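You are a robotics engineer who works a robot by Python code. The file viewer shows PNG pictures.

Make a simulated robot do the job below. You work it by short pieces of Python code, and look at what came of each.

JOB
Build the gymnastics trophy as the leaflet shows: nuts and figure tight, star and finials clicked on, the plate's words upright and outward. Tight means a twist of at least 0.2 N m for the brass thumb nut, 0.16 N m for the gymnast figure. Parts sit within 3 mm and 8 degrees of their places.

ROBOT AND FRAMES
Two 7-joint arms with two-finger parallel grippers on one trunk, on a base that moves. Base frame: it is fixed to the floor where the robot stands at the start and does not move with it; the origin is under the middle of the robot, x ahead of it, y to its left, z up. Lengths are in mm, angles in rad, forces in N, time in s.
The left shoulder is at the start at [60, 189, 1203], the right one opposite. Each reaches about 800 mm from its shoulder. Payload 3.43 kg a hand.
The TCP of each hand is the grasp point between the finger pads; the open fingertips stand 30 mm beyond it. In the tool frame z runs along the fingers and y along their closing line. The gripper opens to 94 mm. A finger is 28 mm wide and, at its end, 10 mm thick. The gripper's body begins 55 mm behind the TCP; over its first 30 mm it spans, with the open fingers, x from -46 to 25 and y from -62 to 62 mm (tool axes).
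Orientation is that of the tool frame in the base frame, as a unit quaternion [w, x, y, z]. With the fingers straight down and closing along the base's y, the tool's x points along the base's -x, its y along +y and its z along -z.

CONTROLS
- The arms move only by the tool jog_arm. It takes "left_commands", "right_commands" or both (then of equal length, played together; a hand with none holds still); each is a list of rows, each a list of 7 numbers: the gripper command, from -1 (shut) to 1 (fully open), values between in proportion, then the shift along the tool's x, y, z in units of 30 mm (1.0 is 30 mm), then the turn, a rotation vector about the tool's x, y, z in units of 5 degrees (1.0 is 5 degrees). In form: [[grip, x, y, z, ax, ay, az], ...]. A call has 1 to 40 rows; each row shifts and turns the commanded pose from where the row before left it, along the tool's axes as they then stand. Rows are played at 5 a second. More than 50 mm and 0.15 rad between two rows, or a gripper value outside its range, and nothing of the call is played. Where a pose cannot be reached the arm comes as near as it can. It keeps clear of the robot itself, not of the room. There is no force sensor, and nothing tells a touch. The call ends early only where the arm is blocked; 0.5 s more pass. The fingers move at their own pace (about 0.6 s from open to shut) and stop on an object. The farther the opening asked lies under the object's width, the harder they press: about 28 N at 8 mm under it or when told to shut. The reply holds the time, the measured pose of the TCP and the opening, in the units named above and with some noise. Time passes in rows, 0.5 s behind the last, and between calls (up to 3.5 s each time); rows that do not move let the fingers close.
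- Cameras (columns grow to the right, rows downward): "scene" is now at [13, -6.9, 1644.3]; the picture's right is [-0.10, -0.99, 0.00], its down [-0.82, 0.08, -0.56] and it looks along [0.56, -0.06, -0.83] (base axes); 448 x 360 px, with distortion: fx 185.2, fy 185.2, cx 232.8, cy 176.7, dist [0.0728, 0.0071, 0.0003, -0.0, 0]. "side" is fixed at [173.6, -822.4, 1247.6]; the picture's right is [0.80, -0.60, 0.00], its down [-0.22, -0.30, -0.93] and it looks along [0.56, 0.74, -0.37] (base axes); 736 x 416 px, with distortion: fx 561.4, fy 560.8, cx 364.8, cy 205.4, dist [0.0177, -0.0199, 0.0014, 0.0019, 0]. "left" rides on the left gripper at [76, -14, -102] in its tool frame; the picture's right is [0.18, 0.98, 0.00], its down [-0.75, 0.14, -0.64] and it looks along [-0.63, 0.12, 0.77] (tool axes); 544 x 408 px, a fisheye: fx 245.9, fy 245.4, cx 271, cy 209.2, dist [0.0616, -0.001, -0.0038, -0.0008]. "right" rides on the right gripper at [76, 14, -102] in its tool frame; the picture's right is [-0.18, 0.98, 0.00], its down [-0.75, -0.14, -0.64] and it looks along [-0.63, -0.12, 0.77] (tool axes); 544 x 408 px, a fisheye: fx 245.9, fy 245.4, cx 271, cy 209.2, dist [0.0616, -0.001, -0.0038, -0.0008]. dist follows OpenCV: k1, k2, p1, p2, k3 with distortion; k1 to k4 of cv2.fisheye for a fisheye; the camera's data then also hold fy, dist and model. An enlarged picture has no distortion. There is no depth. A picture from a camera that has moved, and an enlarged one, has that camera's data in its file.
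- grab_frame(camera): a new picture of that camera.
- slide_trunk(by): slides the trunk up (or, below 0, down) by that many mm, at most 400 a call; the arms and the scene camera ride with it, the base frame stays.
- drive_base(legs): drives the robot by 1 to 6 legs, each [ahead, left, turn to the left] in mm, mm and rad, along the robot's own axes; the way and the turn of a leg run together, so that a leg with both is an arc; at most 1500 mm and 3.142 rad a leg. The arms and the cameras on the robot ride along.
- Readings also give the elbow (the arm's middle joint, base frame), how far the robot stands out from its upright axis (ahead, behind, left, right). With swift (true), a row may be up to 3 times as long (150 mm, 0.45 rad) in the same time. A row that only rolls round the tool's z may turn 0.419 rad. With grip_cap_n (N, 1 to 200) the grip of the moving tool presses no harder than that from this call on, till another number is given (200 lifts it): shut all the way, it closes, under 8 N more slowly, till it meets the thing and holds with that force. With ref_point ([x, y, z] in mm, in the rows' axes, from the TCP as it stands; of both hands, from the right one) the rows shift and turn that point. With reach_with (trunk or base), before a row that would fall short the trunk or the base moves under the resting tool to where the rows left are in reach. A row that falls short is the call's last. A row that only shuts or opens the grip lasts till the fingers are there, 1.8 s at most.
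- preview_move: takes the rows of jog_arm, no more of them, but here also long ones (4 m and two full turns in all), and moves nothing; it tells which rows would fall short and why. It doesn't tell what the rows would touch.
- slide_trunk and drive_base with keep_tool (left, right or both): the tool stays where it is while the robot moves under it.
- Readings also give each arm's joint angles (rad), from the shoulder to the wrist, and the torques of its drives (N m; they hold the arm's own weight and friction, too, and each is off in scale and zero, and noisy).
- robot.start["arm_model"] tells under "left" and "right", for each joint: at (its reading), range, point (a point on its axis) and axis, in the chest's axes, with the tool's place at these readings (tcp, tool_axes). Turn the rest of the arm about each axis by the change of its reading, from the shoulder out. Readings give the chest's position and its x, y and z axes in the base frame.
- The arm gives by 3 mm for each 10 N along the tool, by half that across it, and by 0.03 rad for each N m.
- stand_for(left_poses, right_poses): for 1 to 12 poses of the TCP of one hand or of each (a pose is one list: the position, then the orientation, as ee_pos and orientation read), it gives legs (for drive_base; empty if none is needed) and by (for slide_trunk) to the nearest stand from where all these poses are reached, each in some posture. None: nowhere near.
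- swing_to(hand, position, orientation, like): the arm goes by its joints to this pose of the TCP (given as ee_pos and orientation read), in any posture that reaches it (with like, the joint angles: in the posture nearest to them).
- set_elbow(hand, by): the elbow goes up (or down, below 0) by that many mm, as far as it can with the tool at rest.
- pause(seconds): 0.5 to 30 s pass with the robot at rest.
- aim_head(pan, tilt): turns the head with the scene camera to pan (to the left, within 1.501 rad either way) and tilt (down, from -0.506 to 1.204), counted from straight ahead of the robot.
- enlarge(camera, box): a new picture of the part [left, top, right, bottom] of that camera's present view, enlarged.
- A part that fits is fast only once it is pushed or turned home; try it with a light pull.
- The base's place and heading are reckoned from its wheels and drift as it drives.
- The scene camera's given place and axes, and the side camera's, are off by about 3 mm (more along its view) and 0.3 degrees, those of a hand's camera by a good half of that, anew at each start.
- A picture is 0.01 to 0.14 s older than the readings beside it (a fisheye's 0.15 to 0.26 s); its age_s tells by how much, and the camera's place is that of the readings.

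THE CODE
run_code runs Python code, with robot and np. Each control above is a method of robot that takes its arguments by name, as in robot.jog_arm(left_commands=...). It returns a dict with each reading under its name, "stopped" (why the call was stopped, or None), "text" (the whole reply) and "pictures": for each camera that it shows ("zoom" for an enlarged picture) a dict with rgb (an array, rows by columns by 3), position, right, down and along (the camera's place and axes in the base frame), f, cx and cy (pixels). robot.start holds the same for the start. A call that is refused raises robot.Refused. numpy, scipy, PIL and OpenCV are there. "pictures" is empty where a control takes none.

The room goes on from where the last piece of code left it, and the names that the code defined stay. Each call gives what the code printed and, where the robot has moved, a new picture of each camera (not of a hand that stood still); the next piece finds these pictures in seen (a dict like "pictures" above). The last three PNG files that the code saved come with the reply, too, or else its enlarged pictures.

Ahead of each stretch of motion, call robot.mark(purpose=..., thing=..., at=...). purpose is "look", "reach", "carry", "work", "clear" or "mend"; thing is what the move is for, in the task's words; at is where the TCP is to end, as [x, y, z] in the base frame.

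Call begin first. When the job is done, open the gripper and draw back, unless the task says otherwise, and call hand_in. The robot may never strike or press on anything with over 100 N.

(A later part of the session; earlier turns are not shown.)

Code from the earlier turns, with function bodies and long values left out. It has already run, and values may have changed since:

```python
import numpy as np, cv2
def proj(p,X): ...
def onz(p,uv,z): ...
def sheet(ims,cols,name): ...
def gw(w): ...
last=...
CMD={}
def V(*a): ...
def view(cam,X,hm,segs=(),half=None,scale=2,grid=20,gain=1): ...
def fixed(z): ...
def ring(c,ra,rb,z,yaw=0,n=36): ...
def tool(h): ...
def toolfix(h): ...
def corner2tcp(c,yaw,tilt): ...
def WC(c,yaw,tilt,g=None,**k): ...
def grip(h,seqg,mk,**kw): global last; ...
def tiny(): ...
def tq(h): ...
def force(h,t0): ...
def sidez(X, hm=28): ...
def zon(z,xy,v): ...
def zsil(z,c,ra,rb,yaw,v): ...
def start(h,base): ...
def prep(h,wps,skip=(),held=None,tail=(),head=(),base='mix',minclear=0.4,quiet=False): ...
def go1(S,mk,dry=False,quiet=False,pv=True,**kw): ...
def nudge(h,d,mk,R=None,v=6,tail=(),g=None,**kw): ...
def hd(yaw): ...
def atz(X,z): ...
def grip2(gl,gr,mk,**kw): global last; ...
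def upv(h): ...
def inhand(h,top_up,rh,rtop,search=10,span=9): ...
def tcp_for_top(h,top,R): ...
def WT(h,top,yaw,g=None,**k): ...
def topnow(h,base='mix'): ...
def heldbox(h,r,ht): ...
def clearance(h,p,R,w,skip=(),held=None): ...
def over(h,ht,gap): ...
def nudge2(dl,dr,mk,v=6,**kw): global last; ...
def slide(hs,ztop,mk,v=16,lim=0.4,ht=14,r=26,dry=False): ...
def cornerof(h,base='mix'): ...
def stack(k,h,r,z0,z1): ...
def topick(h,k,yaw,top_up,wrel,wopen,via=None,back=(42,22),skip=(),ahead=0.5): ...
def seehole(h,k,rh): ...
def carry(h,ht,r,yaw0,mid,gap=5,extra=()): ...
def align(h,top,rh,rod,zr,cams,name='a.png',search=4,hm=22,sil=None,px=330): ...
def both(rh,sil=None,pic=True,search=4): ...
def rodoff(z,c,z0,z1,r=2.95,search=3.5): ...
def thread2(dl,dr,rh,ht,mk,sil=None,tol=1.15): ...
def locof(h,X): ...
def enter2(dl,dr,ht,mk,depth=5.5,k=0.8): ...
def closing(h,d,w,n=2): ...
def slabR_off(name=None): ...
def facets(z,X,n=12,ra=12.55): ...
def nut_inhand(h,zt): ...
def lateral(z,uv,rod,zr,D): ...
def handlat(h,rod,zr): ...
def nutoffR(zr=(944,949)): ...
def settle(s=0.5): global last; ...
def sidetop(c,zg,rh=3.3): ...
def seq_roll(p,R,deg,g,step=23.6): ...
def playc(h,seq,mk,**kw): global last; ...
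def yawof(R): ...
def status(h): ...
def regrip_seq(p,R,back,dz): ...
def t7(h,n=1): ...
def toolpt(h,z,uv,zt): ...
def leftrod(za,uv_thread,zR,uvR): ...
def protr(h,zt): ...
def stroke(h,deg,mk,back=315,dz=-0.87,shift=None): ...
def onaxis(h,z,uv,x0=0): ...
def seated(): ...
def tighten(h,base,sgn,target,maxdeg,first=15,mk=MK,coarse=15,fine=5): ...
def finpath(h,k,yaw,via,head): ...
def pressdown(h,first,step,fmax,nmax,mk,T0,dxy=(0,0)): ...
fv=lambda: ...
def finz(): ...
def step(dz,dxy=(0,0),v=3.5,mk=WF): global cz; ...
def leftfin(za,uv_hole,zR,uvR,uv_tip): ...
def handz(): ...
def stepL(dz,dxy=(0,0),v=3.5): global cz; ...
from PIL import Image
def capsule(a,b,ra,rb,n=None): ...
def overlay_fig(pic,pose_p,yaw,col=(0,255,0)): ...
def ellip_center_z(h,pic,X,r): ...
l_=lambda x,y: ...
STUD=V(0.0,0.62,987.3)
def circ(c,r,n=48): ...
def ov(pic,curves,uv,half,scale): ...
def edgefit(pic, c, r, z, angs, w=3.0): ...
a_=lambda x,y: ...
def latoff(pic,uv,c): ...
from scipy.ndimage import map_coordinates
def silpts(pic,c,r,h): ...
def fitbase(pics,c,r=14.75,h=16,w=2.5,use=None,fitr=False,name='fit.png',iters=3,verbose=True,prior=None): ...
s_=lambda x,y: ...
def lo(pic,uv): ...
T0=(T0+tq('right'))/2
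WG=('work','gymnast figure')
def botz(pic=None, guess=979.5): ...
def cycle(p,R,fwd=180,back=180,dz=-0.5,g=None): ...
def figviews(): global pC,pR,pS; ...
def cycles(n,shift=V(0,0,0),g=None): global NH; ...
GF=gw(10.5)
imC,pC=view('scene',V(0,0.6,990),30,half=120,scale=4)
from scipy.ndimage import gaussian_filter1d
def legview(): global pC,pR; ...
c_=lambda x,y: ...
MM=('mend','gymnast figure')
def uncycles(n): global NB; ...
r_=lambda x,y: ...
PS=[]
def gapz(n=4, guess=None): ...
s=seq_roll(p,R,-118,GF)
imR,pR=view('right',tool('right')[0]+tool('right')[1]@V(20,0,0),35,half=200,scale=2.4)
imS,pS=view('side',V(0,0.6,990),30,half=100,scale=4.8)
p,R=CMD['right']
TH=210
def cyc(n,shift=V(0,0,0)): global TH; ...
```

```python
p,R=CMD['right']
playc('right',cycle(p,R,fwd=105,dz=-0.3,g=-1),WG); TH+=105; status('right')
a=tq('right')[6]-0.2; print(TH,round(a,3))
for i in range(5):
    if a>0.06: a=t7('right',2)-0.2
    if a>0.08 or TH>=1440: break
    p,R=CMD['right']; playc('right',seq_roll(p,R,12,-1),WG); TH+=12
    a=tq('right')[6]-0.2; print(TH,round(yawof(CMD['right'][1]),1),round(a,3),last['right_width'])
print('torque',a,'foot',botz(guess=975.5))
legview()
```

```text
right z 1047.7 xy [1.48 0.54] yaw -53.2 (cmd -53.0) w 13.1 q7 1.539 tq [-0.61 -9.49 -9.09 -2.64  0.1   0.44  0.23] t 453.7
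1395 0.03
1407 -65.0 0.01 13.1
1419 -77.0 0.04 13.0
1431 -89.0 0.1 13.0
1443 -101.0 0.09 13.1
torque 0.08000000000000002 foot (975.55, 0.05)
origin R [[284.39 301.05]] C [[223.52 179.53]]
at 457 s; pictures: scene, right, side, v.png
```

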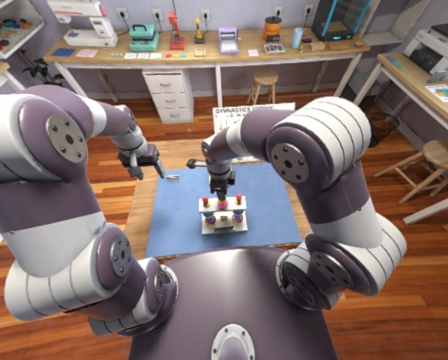

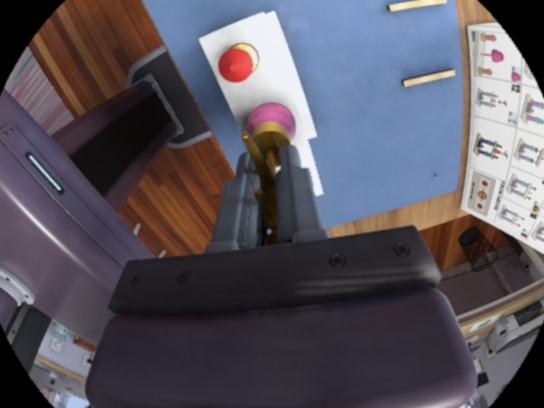

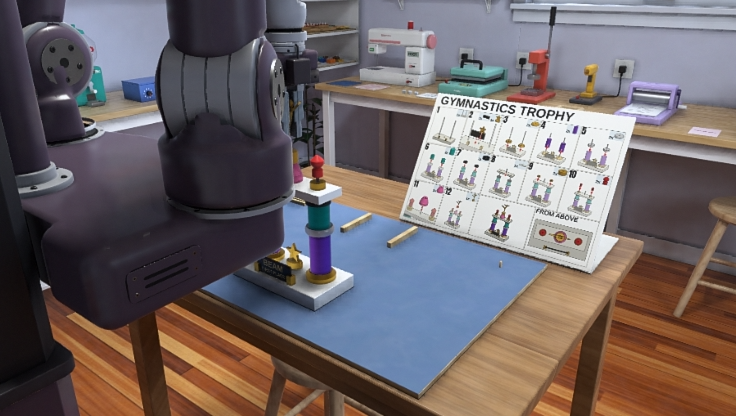

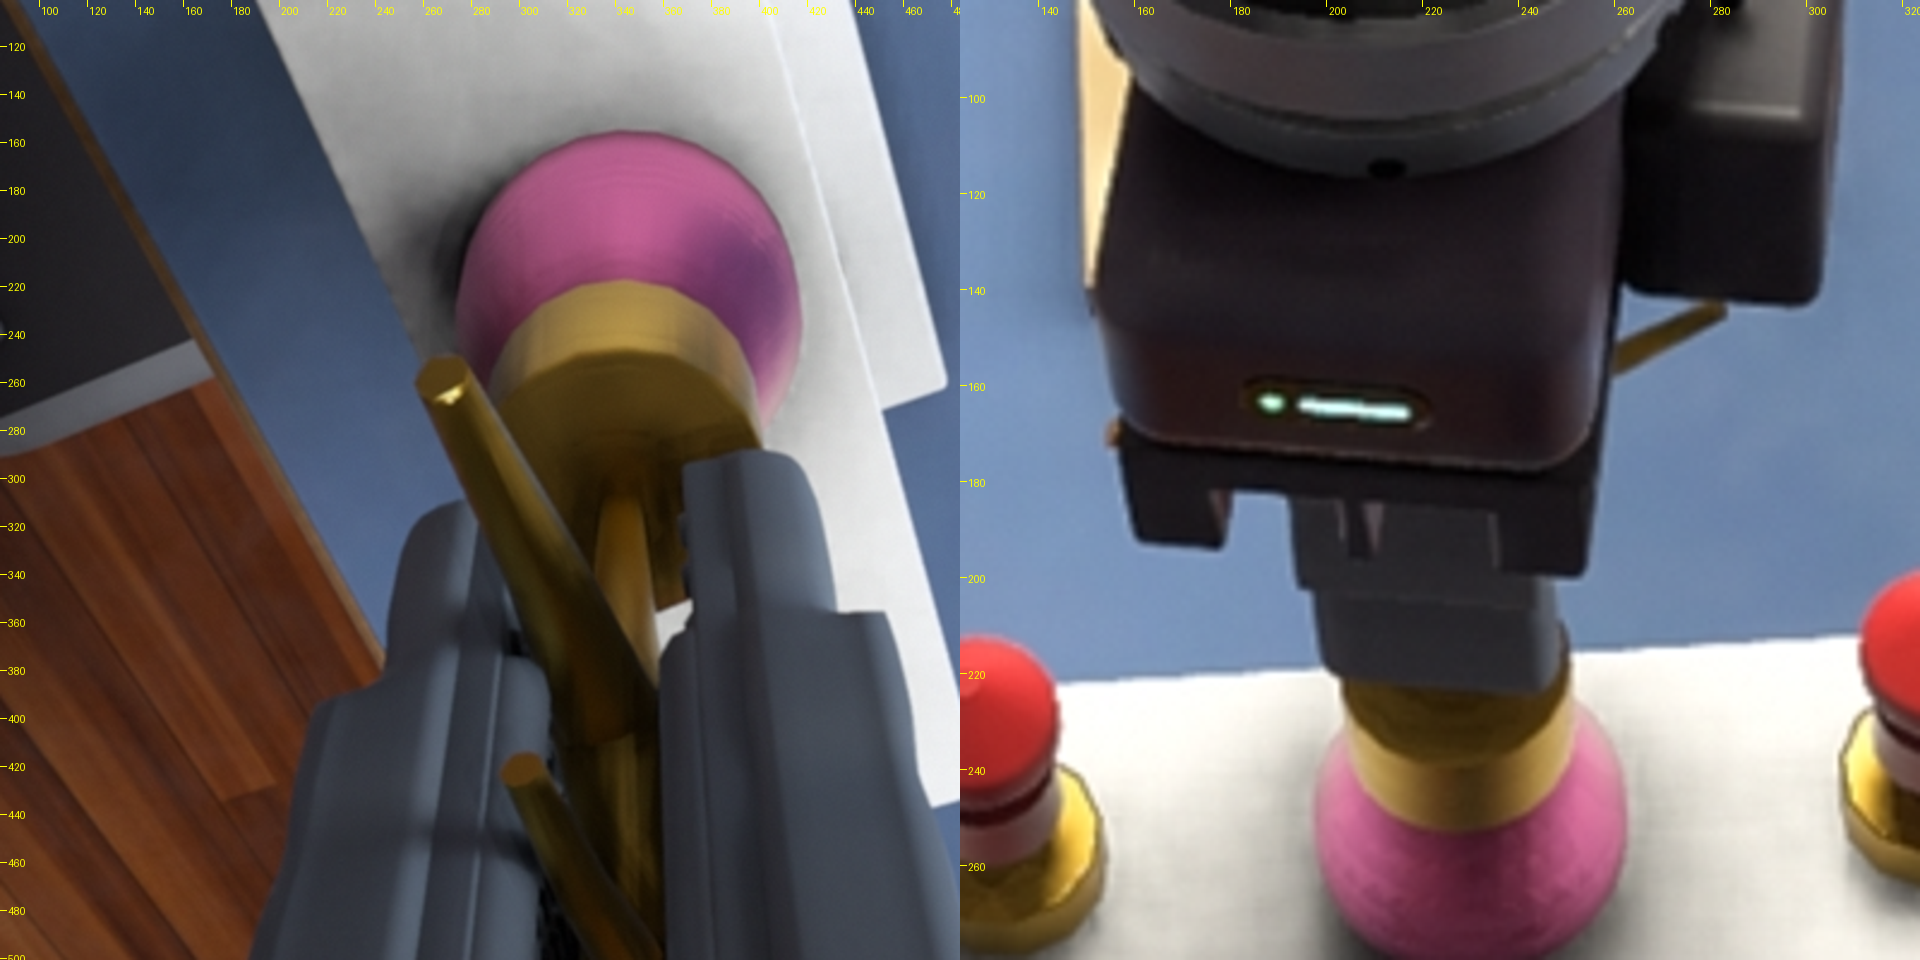

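```python
c_=lambda x,y:(140+(x-1038)/4.8,100+(y-98)/4.8)
L=onz(pC,c_(1110,435),975.5+76.2); Aa=onz(pC,c_(1722,310),975.5+102.3); print(L,Aa,'heading cw',np.degrees(np.arctan2((L-Aa)[0],(L-Aa)[1])))
for i in range(2):
    p,R=CMD['right']; playc('right',seq_roll(p,R,4,-1),WG); TH+=4
    a=t7('right',3)-0.2; print(TH,round(yawof(CMD['right'][1]),1),round(a,3),last['right_width'],last['right_joint angles'][6])
    if a>0.19: break
legview()
```

```text
[   3.03   38.72 1051.7 ] [  -2.71  -33.36 1077.8 ] heading cw 4.551762701012342
1447 -105.0 0.073 13.1 2.433
1451 -109.0 0.16 13.1 2.501
origin R [[284.85 301.47]] C [[223.72 179.53]]
at 460 s; pictures: scene, right, side, v.png
```

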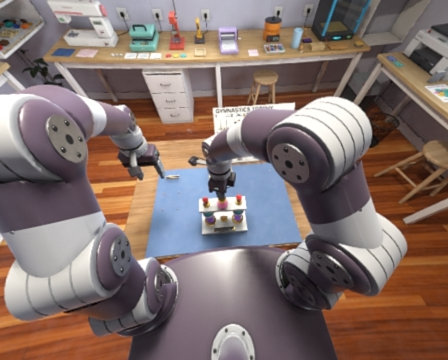

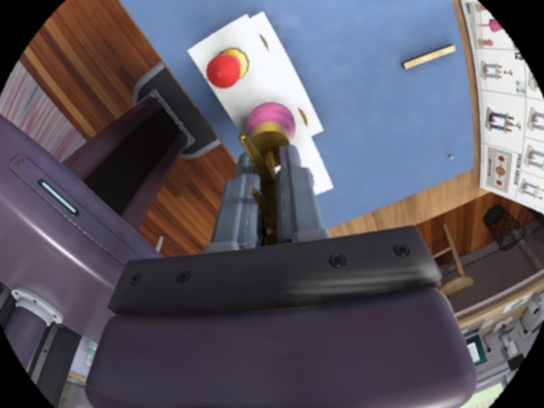

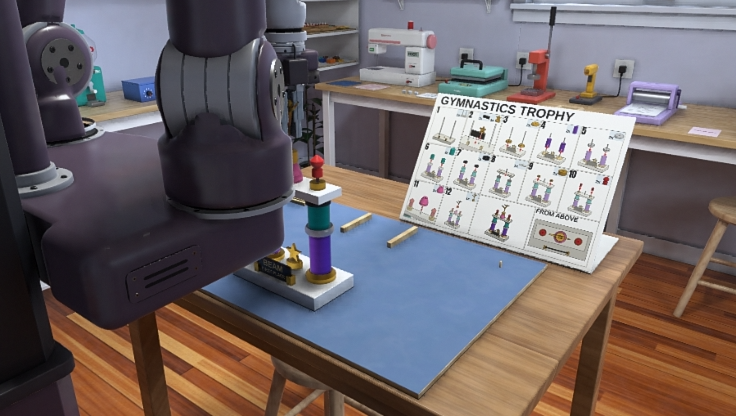

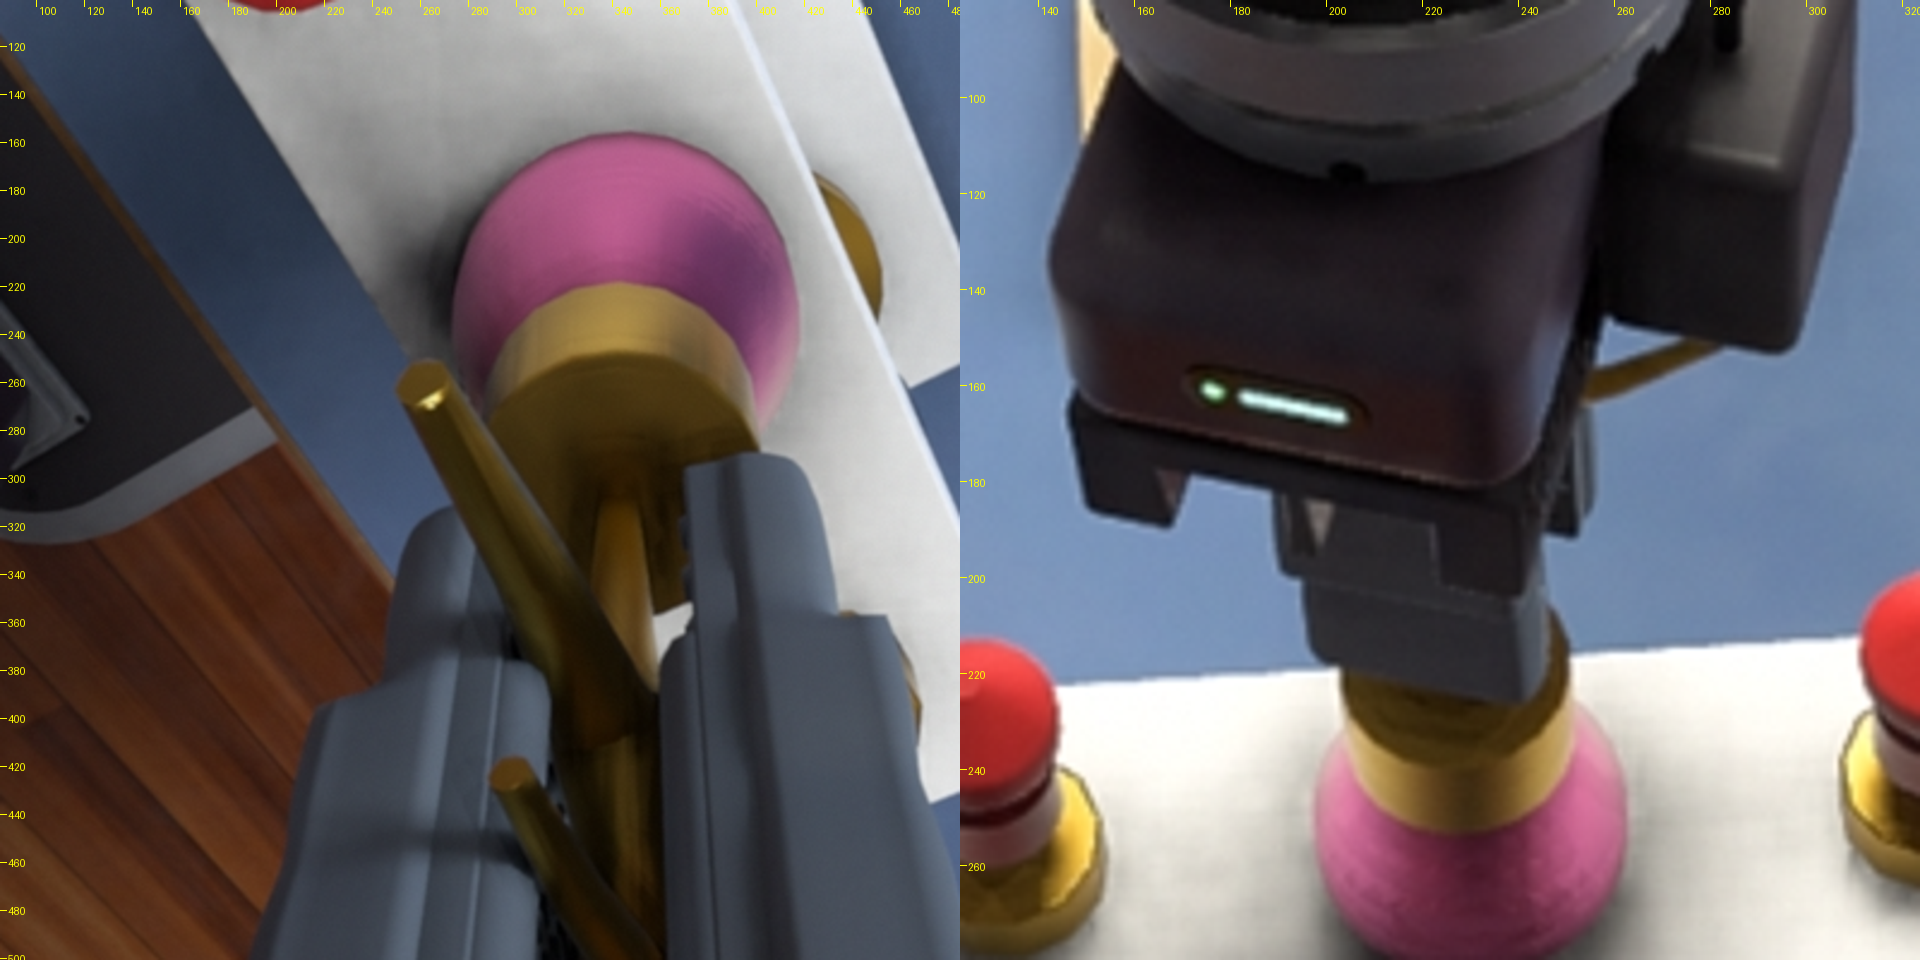

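```python
r_=lambda x,y:(100+(x-36)/2.4,120+(y-46)/2.4)
a=toolpt('right',pR,r_(423,382),73.5-76.2); b=toolpt('right',pR,r_(510,774),73.5-93.1); print(a,b,np.degrees(np.arctan2(-a[1],a[0])), yawof(tool('right')[1]))
for tot in (313,317,320,324):
    n=14; rows=[[-1,0,0,0,0,0,-tot/n/5]]*n
    r=robot.preview_move(right_commands=rows); print(tot,-109+tot,r['text'][:400])
tiny()
```

```text
[37.65 -6.08 -2.7 ] [ 19.52  -3.91 -19.6 ] 9.170753781518233 -108.72895558973002
313 204 every row is in reach
317 208 every row is in reach
320 211 right hand would fall short: row 14 (row 14: joint 7 at its end (1 is at the shoulder); short by 0.0 mm and 0.07 rad; the last pose is in reach with the trunk moved by 150.0 mm; with reach_with the robot looks for a place from which the rows are in reach)
324 215 right hand would fall short: row 14 (row 14: joint 7 at its end (1 is at the shoulder); short by 0.0 mm and 0.14 rad; the last pose is in reach with the trunk moved by 200.0 mm; with reach_with the robot looks for a place from which the rows are in reach)
at 460 s; pictures: scene, side, z.png
```

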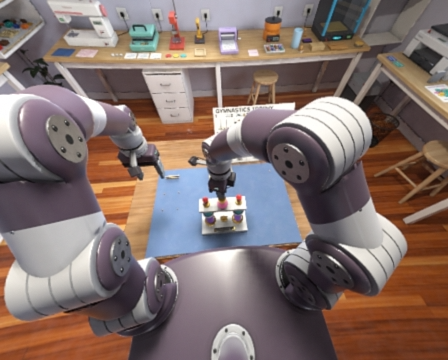

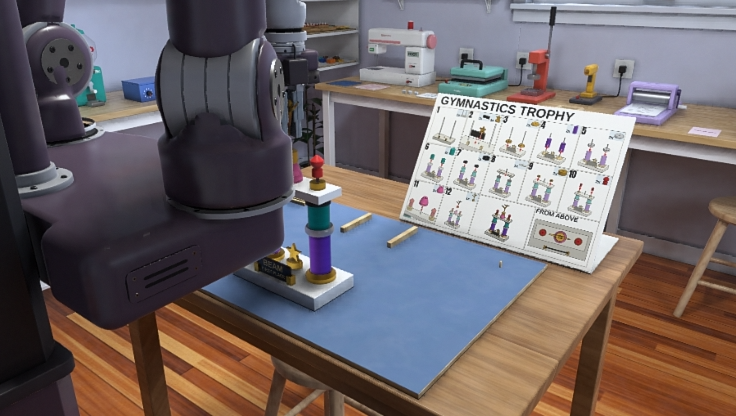

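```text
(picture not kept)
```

```python
def cyc2(n,fwd,back,dz,mk,g=None,last_open=True):
    # starts with the fingers a little open, ends so too
    p,R=CMD['right']; s=[]
    for i in range(n):
        c=cycle(p,R,fwd=fwd,back=back,dz=dz,g=g)[1:]; p,R=c[-1][:2]
        s+=c+([(p,R,gw(36))] if (last_open or i<n-1) else [])
    playc('right',s,mk); assert not last['stopped'], last['stopped']
GZ=[]
def gauge(tag):
    m,sd=gapz(3,guess=979.25-TH/360); GZ.append((tag,TH,m,PS[-1])); print(tag,TH,m,'helix',np.round(m[:2]+TH/360,3))
np.set_printoptions(precision=3)
p,R=CMD['right']
s=seq_roll(p,R,-24,-1,step=12); s+=seq_roll(s[-1][0],s[-1][1],-150,GF); s+=[(s[-1][0],s[-1][1],gw(36))]
playc('right',s,MM); TH=1291; status('right'); gauge('up')
for k in range(3):
    cyc2(2,-180,-180,0.5,MM); TH-=360; gauge('up')
status('right')
figviews()
```

```text
right z 1048.3 xy [-0.085  0.023] yaw 64.9 (cmd 65.0) w 35.7 q7 -0.525 tq [-0.3  -8.98 -9.5  -3.6  -0.16 -0.01  0.26] t 462.4
up 1291 [975.927 975.941 976.414] helix [979.513 979.527]
up 931 [976.81  976.833 975.238] helix [979.396 979.419]
up 571 [977.593 977.615 975.487] helix [979.179 979.201]
up 211 [978.66  978.748 975.494] helix [979.246 979.334]
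right z 1051.0 xy [0.503 0.144] yaw 65.5 (cmd 65.0) w 36.5 q7 -0.534 tq [ 0.39 -9.43 -9.81 -3.24 -0.12  0.18  0.17] t 492.2
at 492 s; pictures: scene, right, side, v.png
```

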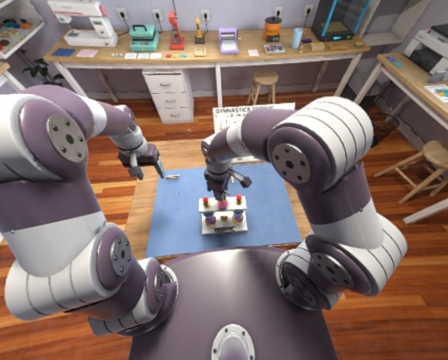

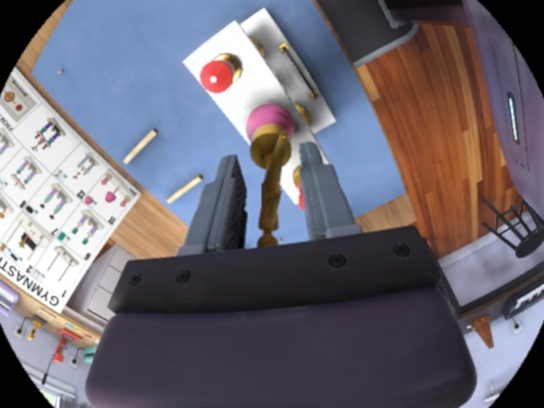

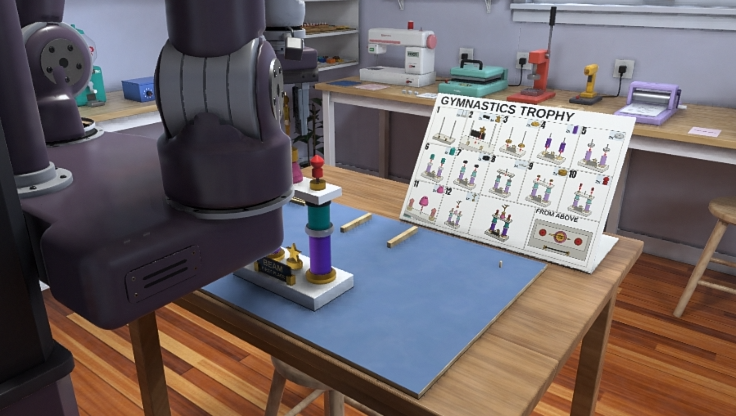

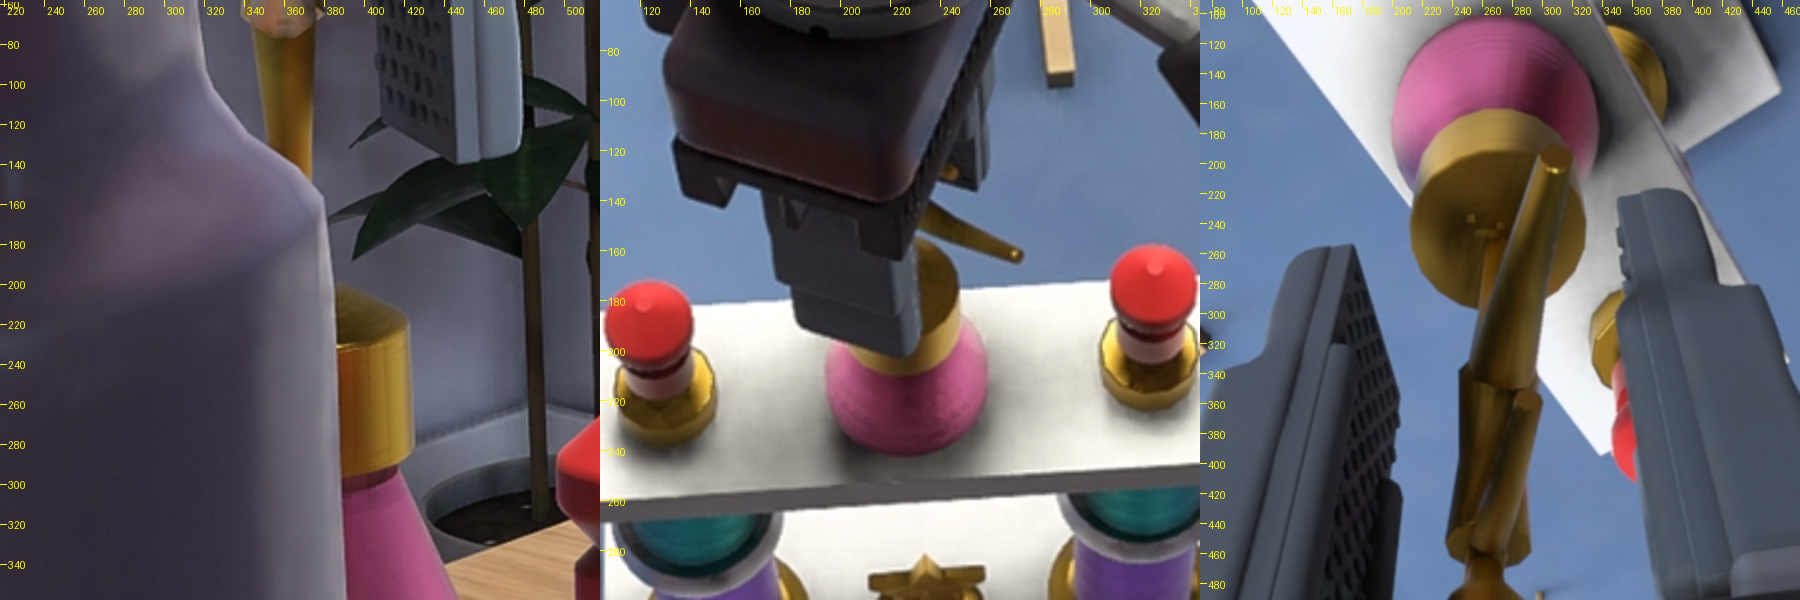

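```python
r_=lambda x,y:(100+(x-1245)/1.5,120+(y-45)/1.5)
p,R=tool('right'); zb=p[2]-978.4
a=toolpt('right',pR,r_(1554,160),zb-76.2); b=toolpt('right',pR,r_(1526,401),zb-93.1); print(a,b,'lag',np.degrees(np.arctan2(-a[1],a[0])),yawof(R))
c_=lambda x,y:(120+(x-643)/2.5,80+(y-51)/2.5)
L=onz(pC,c_(1018,256),978.4+76.2); print('heading',np.degrees(np.arctan2((L-STUD)[0],(L-STUD)[1]))%360)
cyc2(1,-180,-180,0.5,MM); TH-=180; gauge('up'); status('right')
imR,pR=view('right',tool('right')[0]+tool('right')[1]@V(20,0,0),45,half=200,scale=2.4)
imC,pC=view('scene',V(0,0.6,1040),30,half=100,scale=4.8)
sheet([imR,imC],2,'v.png')
```

```text
[34.84  11.432 -3.563] [ 18.172   5.419 -20.463] lag -18.165611613789366 65.46206164694514
heading 223.93201428994004
up 31 [979.26  979.337 975.519] helix [979.346 979.423]
right z 1052.2 xy [-0.098  0.363] yaw 65.6 (cmd 65.0) w 36.6 q7 -0.534 tq [-0.04 -8.48 -9.46 -3.82 -0.09  0.17  0.22] t 497.1
at 497 s; pictures: scene, side, v.png
```

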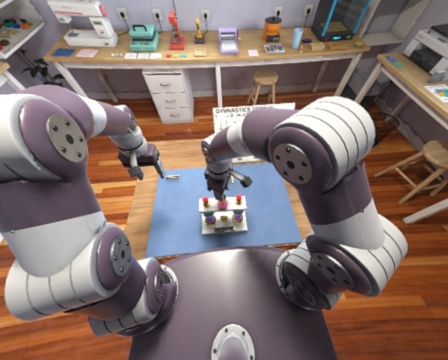

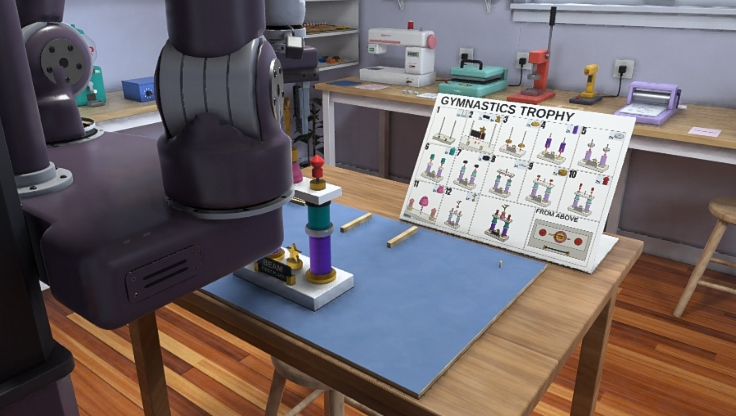

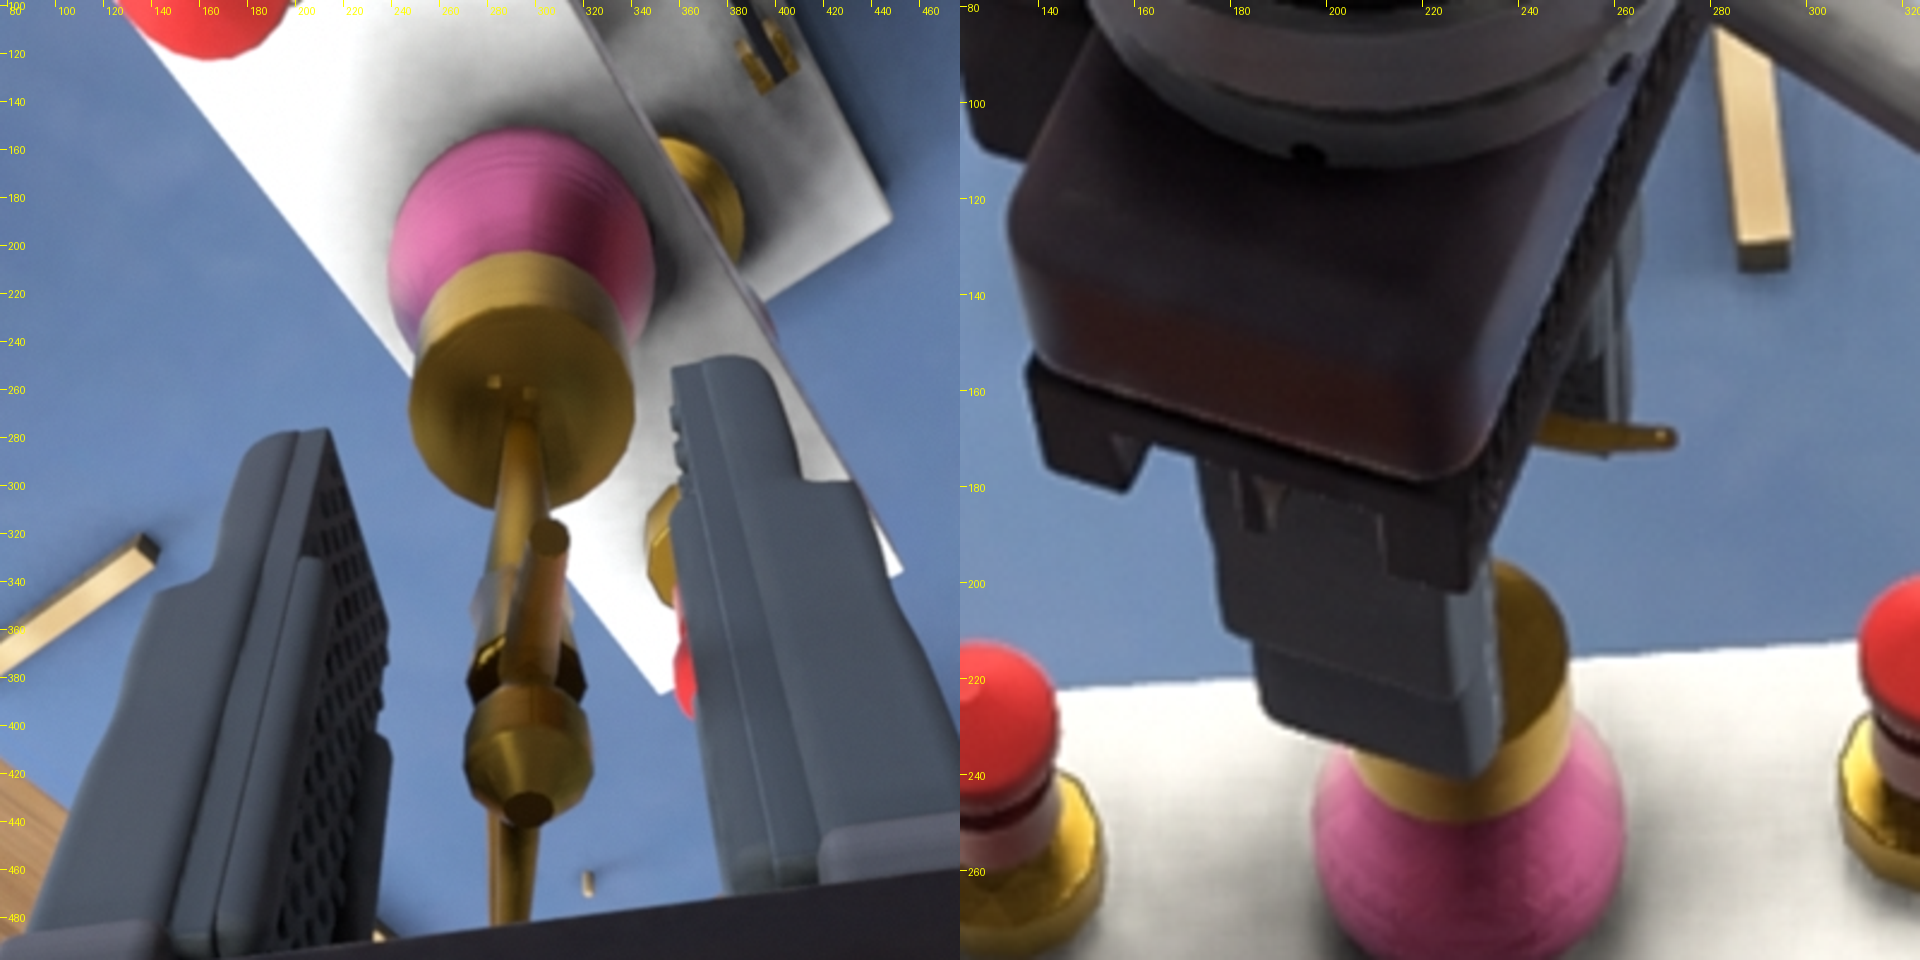

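```python
r_=lambda x,y:(100+(x-55)/2.4,120+(y-53)/2.4)
p,R=tool('right'); zb=p[2]-978.9
a=toolpt('right',pR,r_(549,538),zb-102.3); b=toolpt('right',pR,r_(529,808),zb-102.0); lag=np.degrees(np.arctan2(-(a-b)[1],(a-b)[0])); print('lag',lag,'heading',90-yawof(R)-lag)
c_=lambda x,y:(140+(x-1038)/4.8,100+(y-103)/4.8)
L=onz(pC,c_(1668,437),978.9+102.3); print('heading',np.degrees(np.arctan2(-(L-STUD)[0],-(L-STUD)[1])))
p,R=CMD['right']
s=cycle(p,R,fwd=0,back=-180,dz=0.5)[1:]; p2,R2=s[-1][:2]
s+=[(p2+V(0,0,-0.8),R2,GF)]; s+=seq_roll(s[-1][0],R2,-150,GF)
playc('right',s,MM); status('right')
print(gapz(2,guess=979.6),'F',force('right',T0))
imR,pR=view('right',tool('right')[0]+tool('right')[1]@V(20,0,0),40,half=200,scale=2.4)
imS,pS=view('side',V(0,0.6,990),30,half=100,scale=4.8)
sheet([imR,imS],2,'v.png')
```

```text
lag -13.146008551898328 heading 37.51324683083535
heading 37.624887438391006
right z 1052.1 xy [0.055 0.902] yaw 35.4 (cmd 35.0) w 13.5 q7 -0.016 tq [ 0.2  -8.1  -8.58 -2.96 -0.02  0.13  0.2 ] t 502.0
(array([980.075, 980.142, 975.506]), array([0.025, 0.005, 0.001])) F [-0.561 -0.395 -2.567]
at 502 s; pictures: scene, right, side, v.png
```

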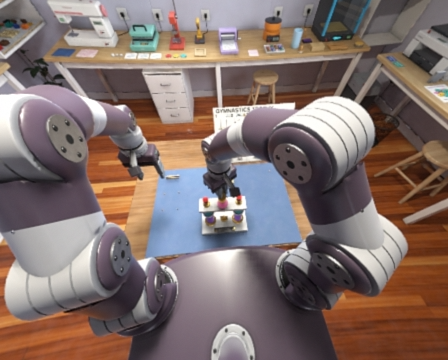

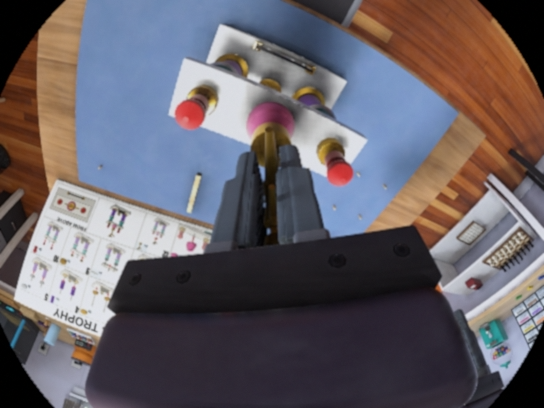

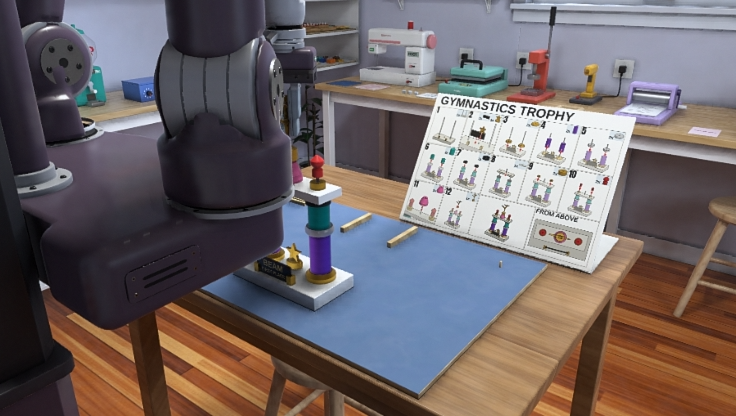

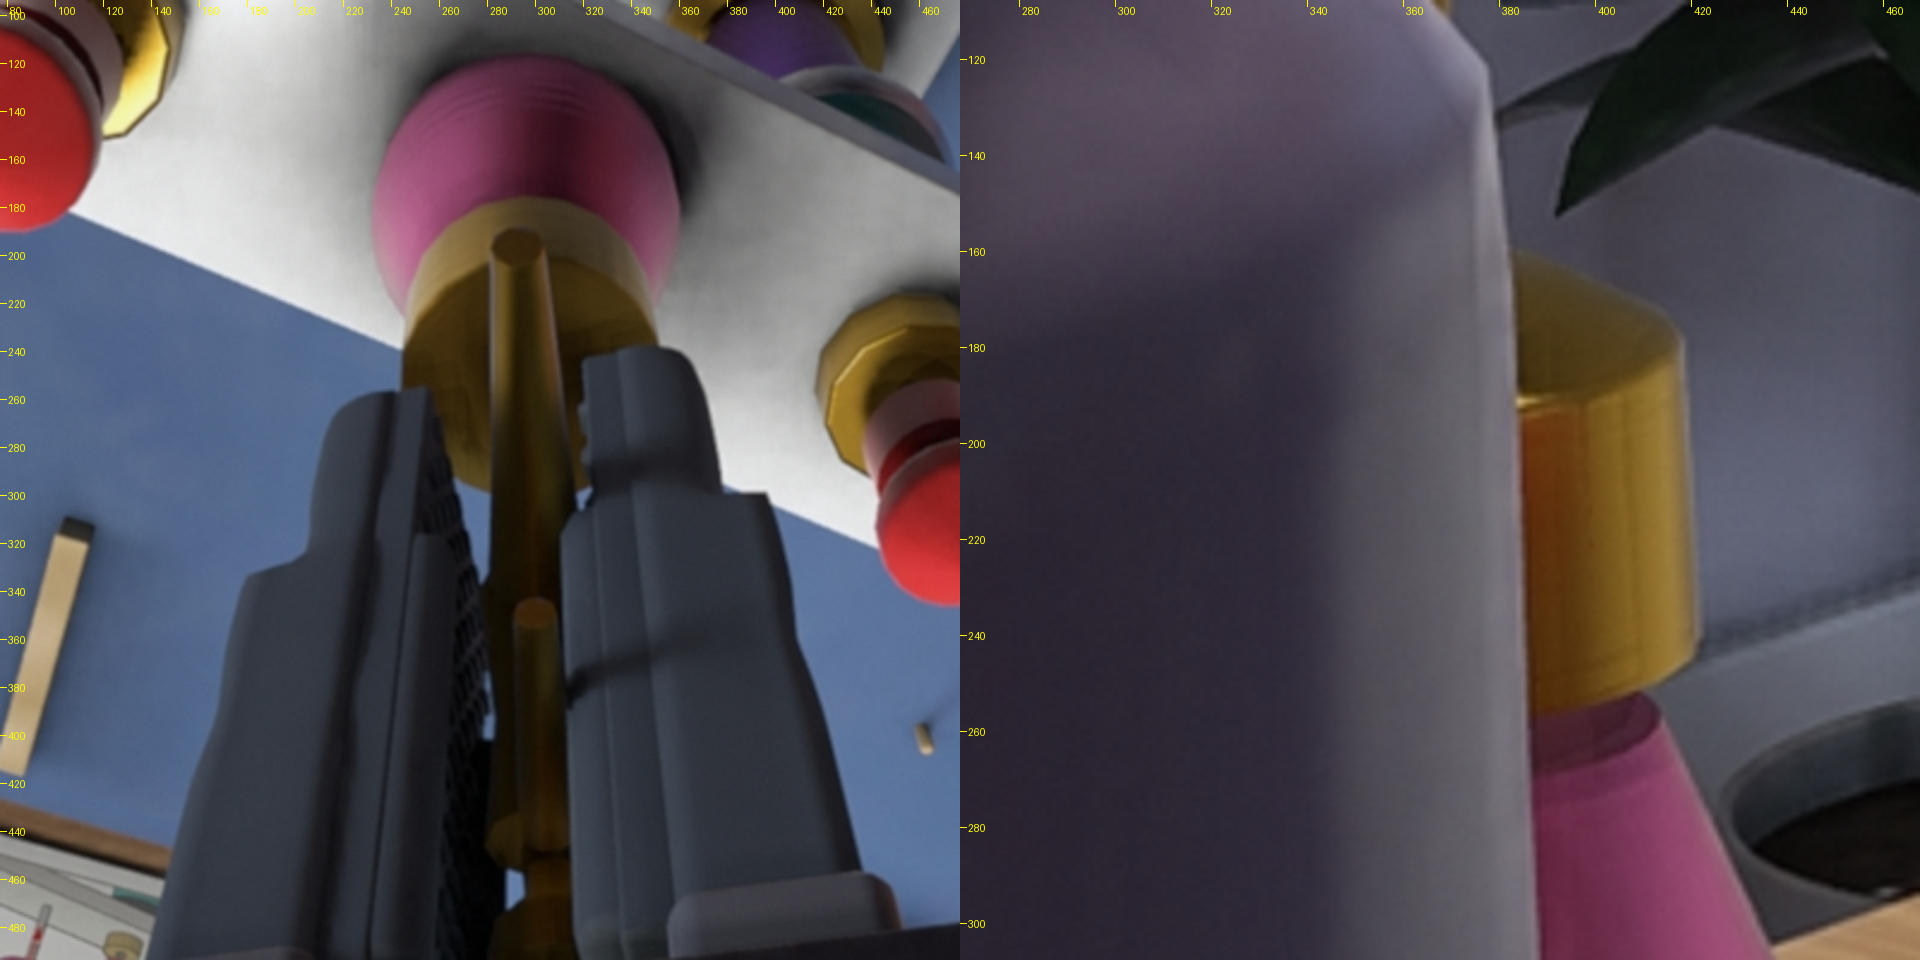

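```python
r_=lambda x,y:(100+(x-55)/2.4,120+(y-63)/2.4)
p,R=tool('right'); zb=p[2]-979.7+0.7
a=toolpt('right',pR,r_(518,246),zb-76.2); b=toolpt('right',pR,r_(536,612),zb-93.1); lag=np.degrees(np.arctan2(-a[1],a[0])); lag2=np.degrees(np.arctan2(-(a-b)[1],(a-b)[0]))
psi=90-yawof(R)-(lag+lag2)/2-180; print(a,b,'lag',lag,lag2,'heading',psi)
assert -124<psi<-114
p,R=CMD['right']
s=[(p+V(0,0,-0.5),R,GF)]; s+=seq_roll(s[-1][0],R,164,GF,step=23.6); s+=[(s[-1][0],s[-1][1],GF),(s[-1][0],s[-1][1],GF),(s[-1][0],s[-1][1],gw(36))]
playc('right',s,MM); TH=31; status('right'); gauge('down')
imR,pR=view('right',tool('right')[0]+tool('right')[1]@V(20,0,0),45,half=200,scale=2.4)
imC,pC=view('scene',V(0,0.6,1040),30,half=100,scale=4.8)
sheet([imR,imC],2,'v.png')
```

```text
[38.107  5.952 -3.142] [ 20.375   3.847 -20.042] lag -8.876795441306298 -6.767541112251969 heading -117.62609744504107
right z 1050.9 xy [-0.217  0.109] yaw -128.8 (cmd -129.0) w 36.2 q7 2.854 tq [ 0.26 -9.   -9.52 -3.47 -0.1  -0.03  0.15] t 504.6
down 31 [979.693 979.728 975.511] helix [979.779 979.814]
at 505 s; pictures: scene, right, side, v.png
```

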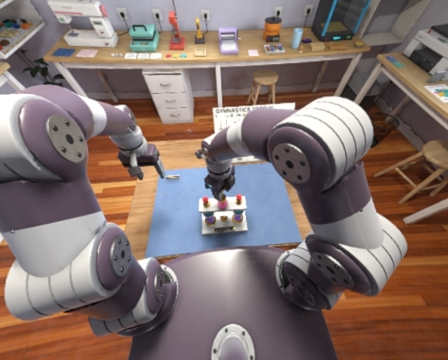

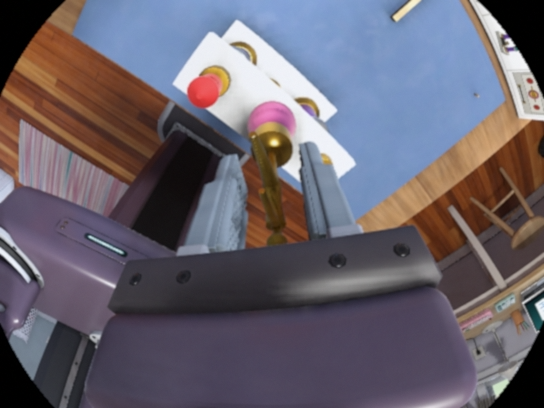

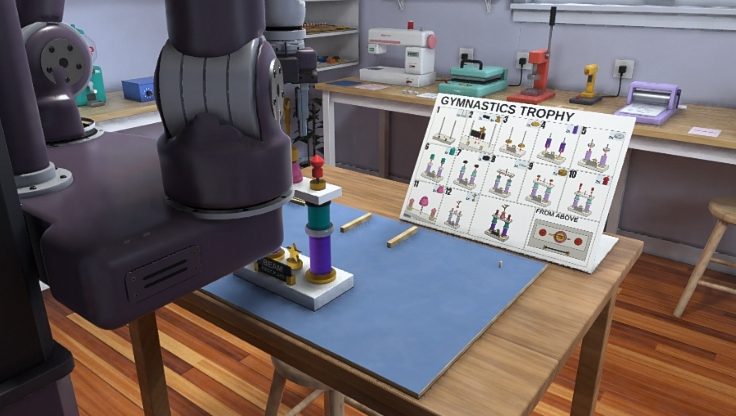

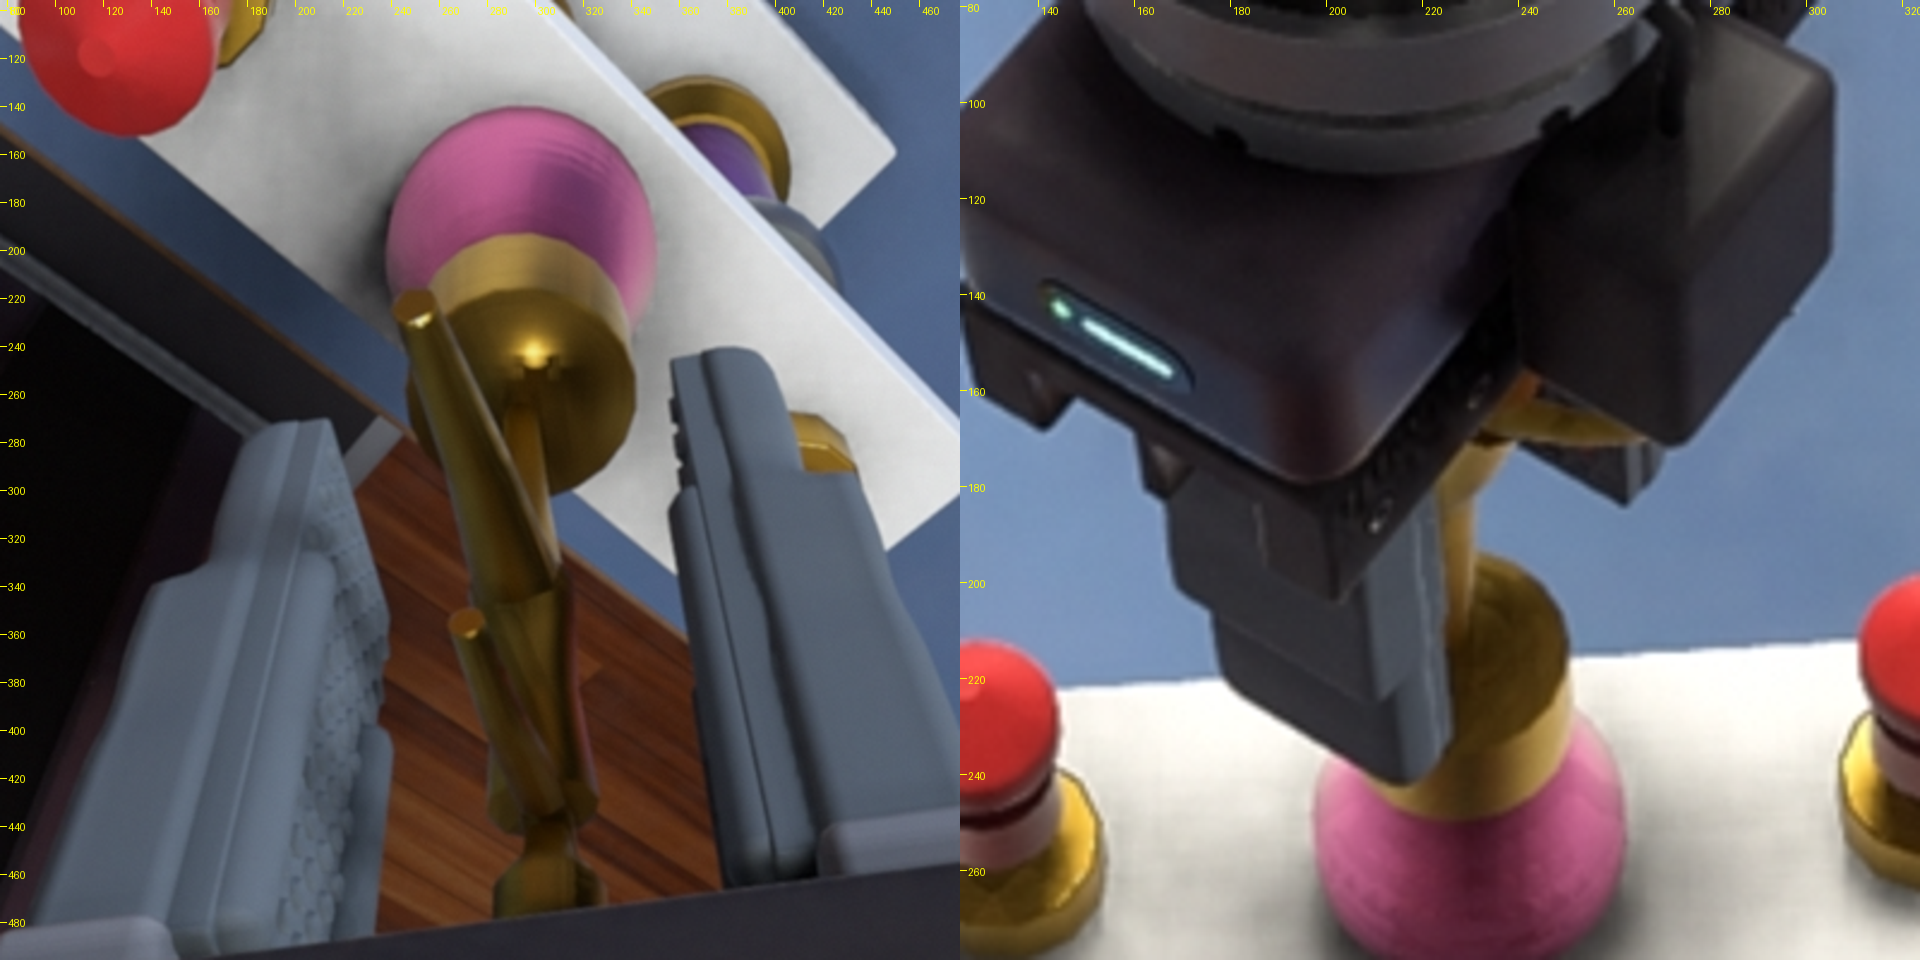

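```python
pa=GZ[-2][3]; pb=GZ[-1][3]
def cr(pic): return np.array(Image.fromarray(pic['rgb'][60:290,350:450]).resize((600,1380),Image.BICUBIC))
a=cr(pa); b=cr(pb); d=np.clip(128+2*(a.astype(int)-b.astype(int)),0,255).astype(np.uint8)
im=Image.fromarray(np.hstack([np.clip(a*1.6,0,255).astype(np.uint8),np.clip(b*1.6,0,255).astype(np.uint8),d])); im.save('v.png')
def sideedge(pic,z0):
    rgb=pic['rgb'].astype(float); G=rgb[...,0]-rgb[...,2]; o=pic['position']; a=np.arctan2(o[1],o[0])+np.pi/2; out=[]
    for z in np.linspace(z0+2,z0+14,13):
        rs=np.linspace(13,16.5,71); uv=proj(pic,np.c_[rs*np.cos(a),0.62+rs*np.sin(a),np.full(71,z)])
        g=gaussian_filter1d(-np.gradient(map_coordinates(G,[uv[:,1],uv[:,0]],order=1)),3); m=g>0.5*g.max()
        out.append((z-z0,(rs[m]*(g[m]-0.5*g.max())).sum()/(g[m]-0.5*g.max()).sum()))
    out=np.array(out); k=np.polyfit(out[:,0],out[:,1],1); return round(np.degrees(k[0]),2),round(k[1],2)
for t in GZ: print(t[0],t[1],sideedge(t[3],t[2][1]))
for pic in PS[:5]: print(sideedge(pic,979.8))
```

```text
up 1291 (np.float64(0.05), np.float64(14.33))
up 931 (np.float64(0.02), np.float64(14.36))
up 571 (np.float64(0.11), np.float64(14.31))
up 211 (np.float64(0.13), np.float64(14.32))
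up 31 (np.float64(0.03), np.float64(14.36))
down 31 (np.float64(-0.09), np.float64(14.32))
(np.float64(-0.38), np.float64(14.43))
(np.float64(-0.25), np.float64(14.39))
(np.float64(-0.04), np.float64(14.29))
(np.float64(-0.5), np.float64(13.97))
(np.float64(0.09), np.float64(14.54))
at 505 s; pictures: v.png
```

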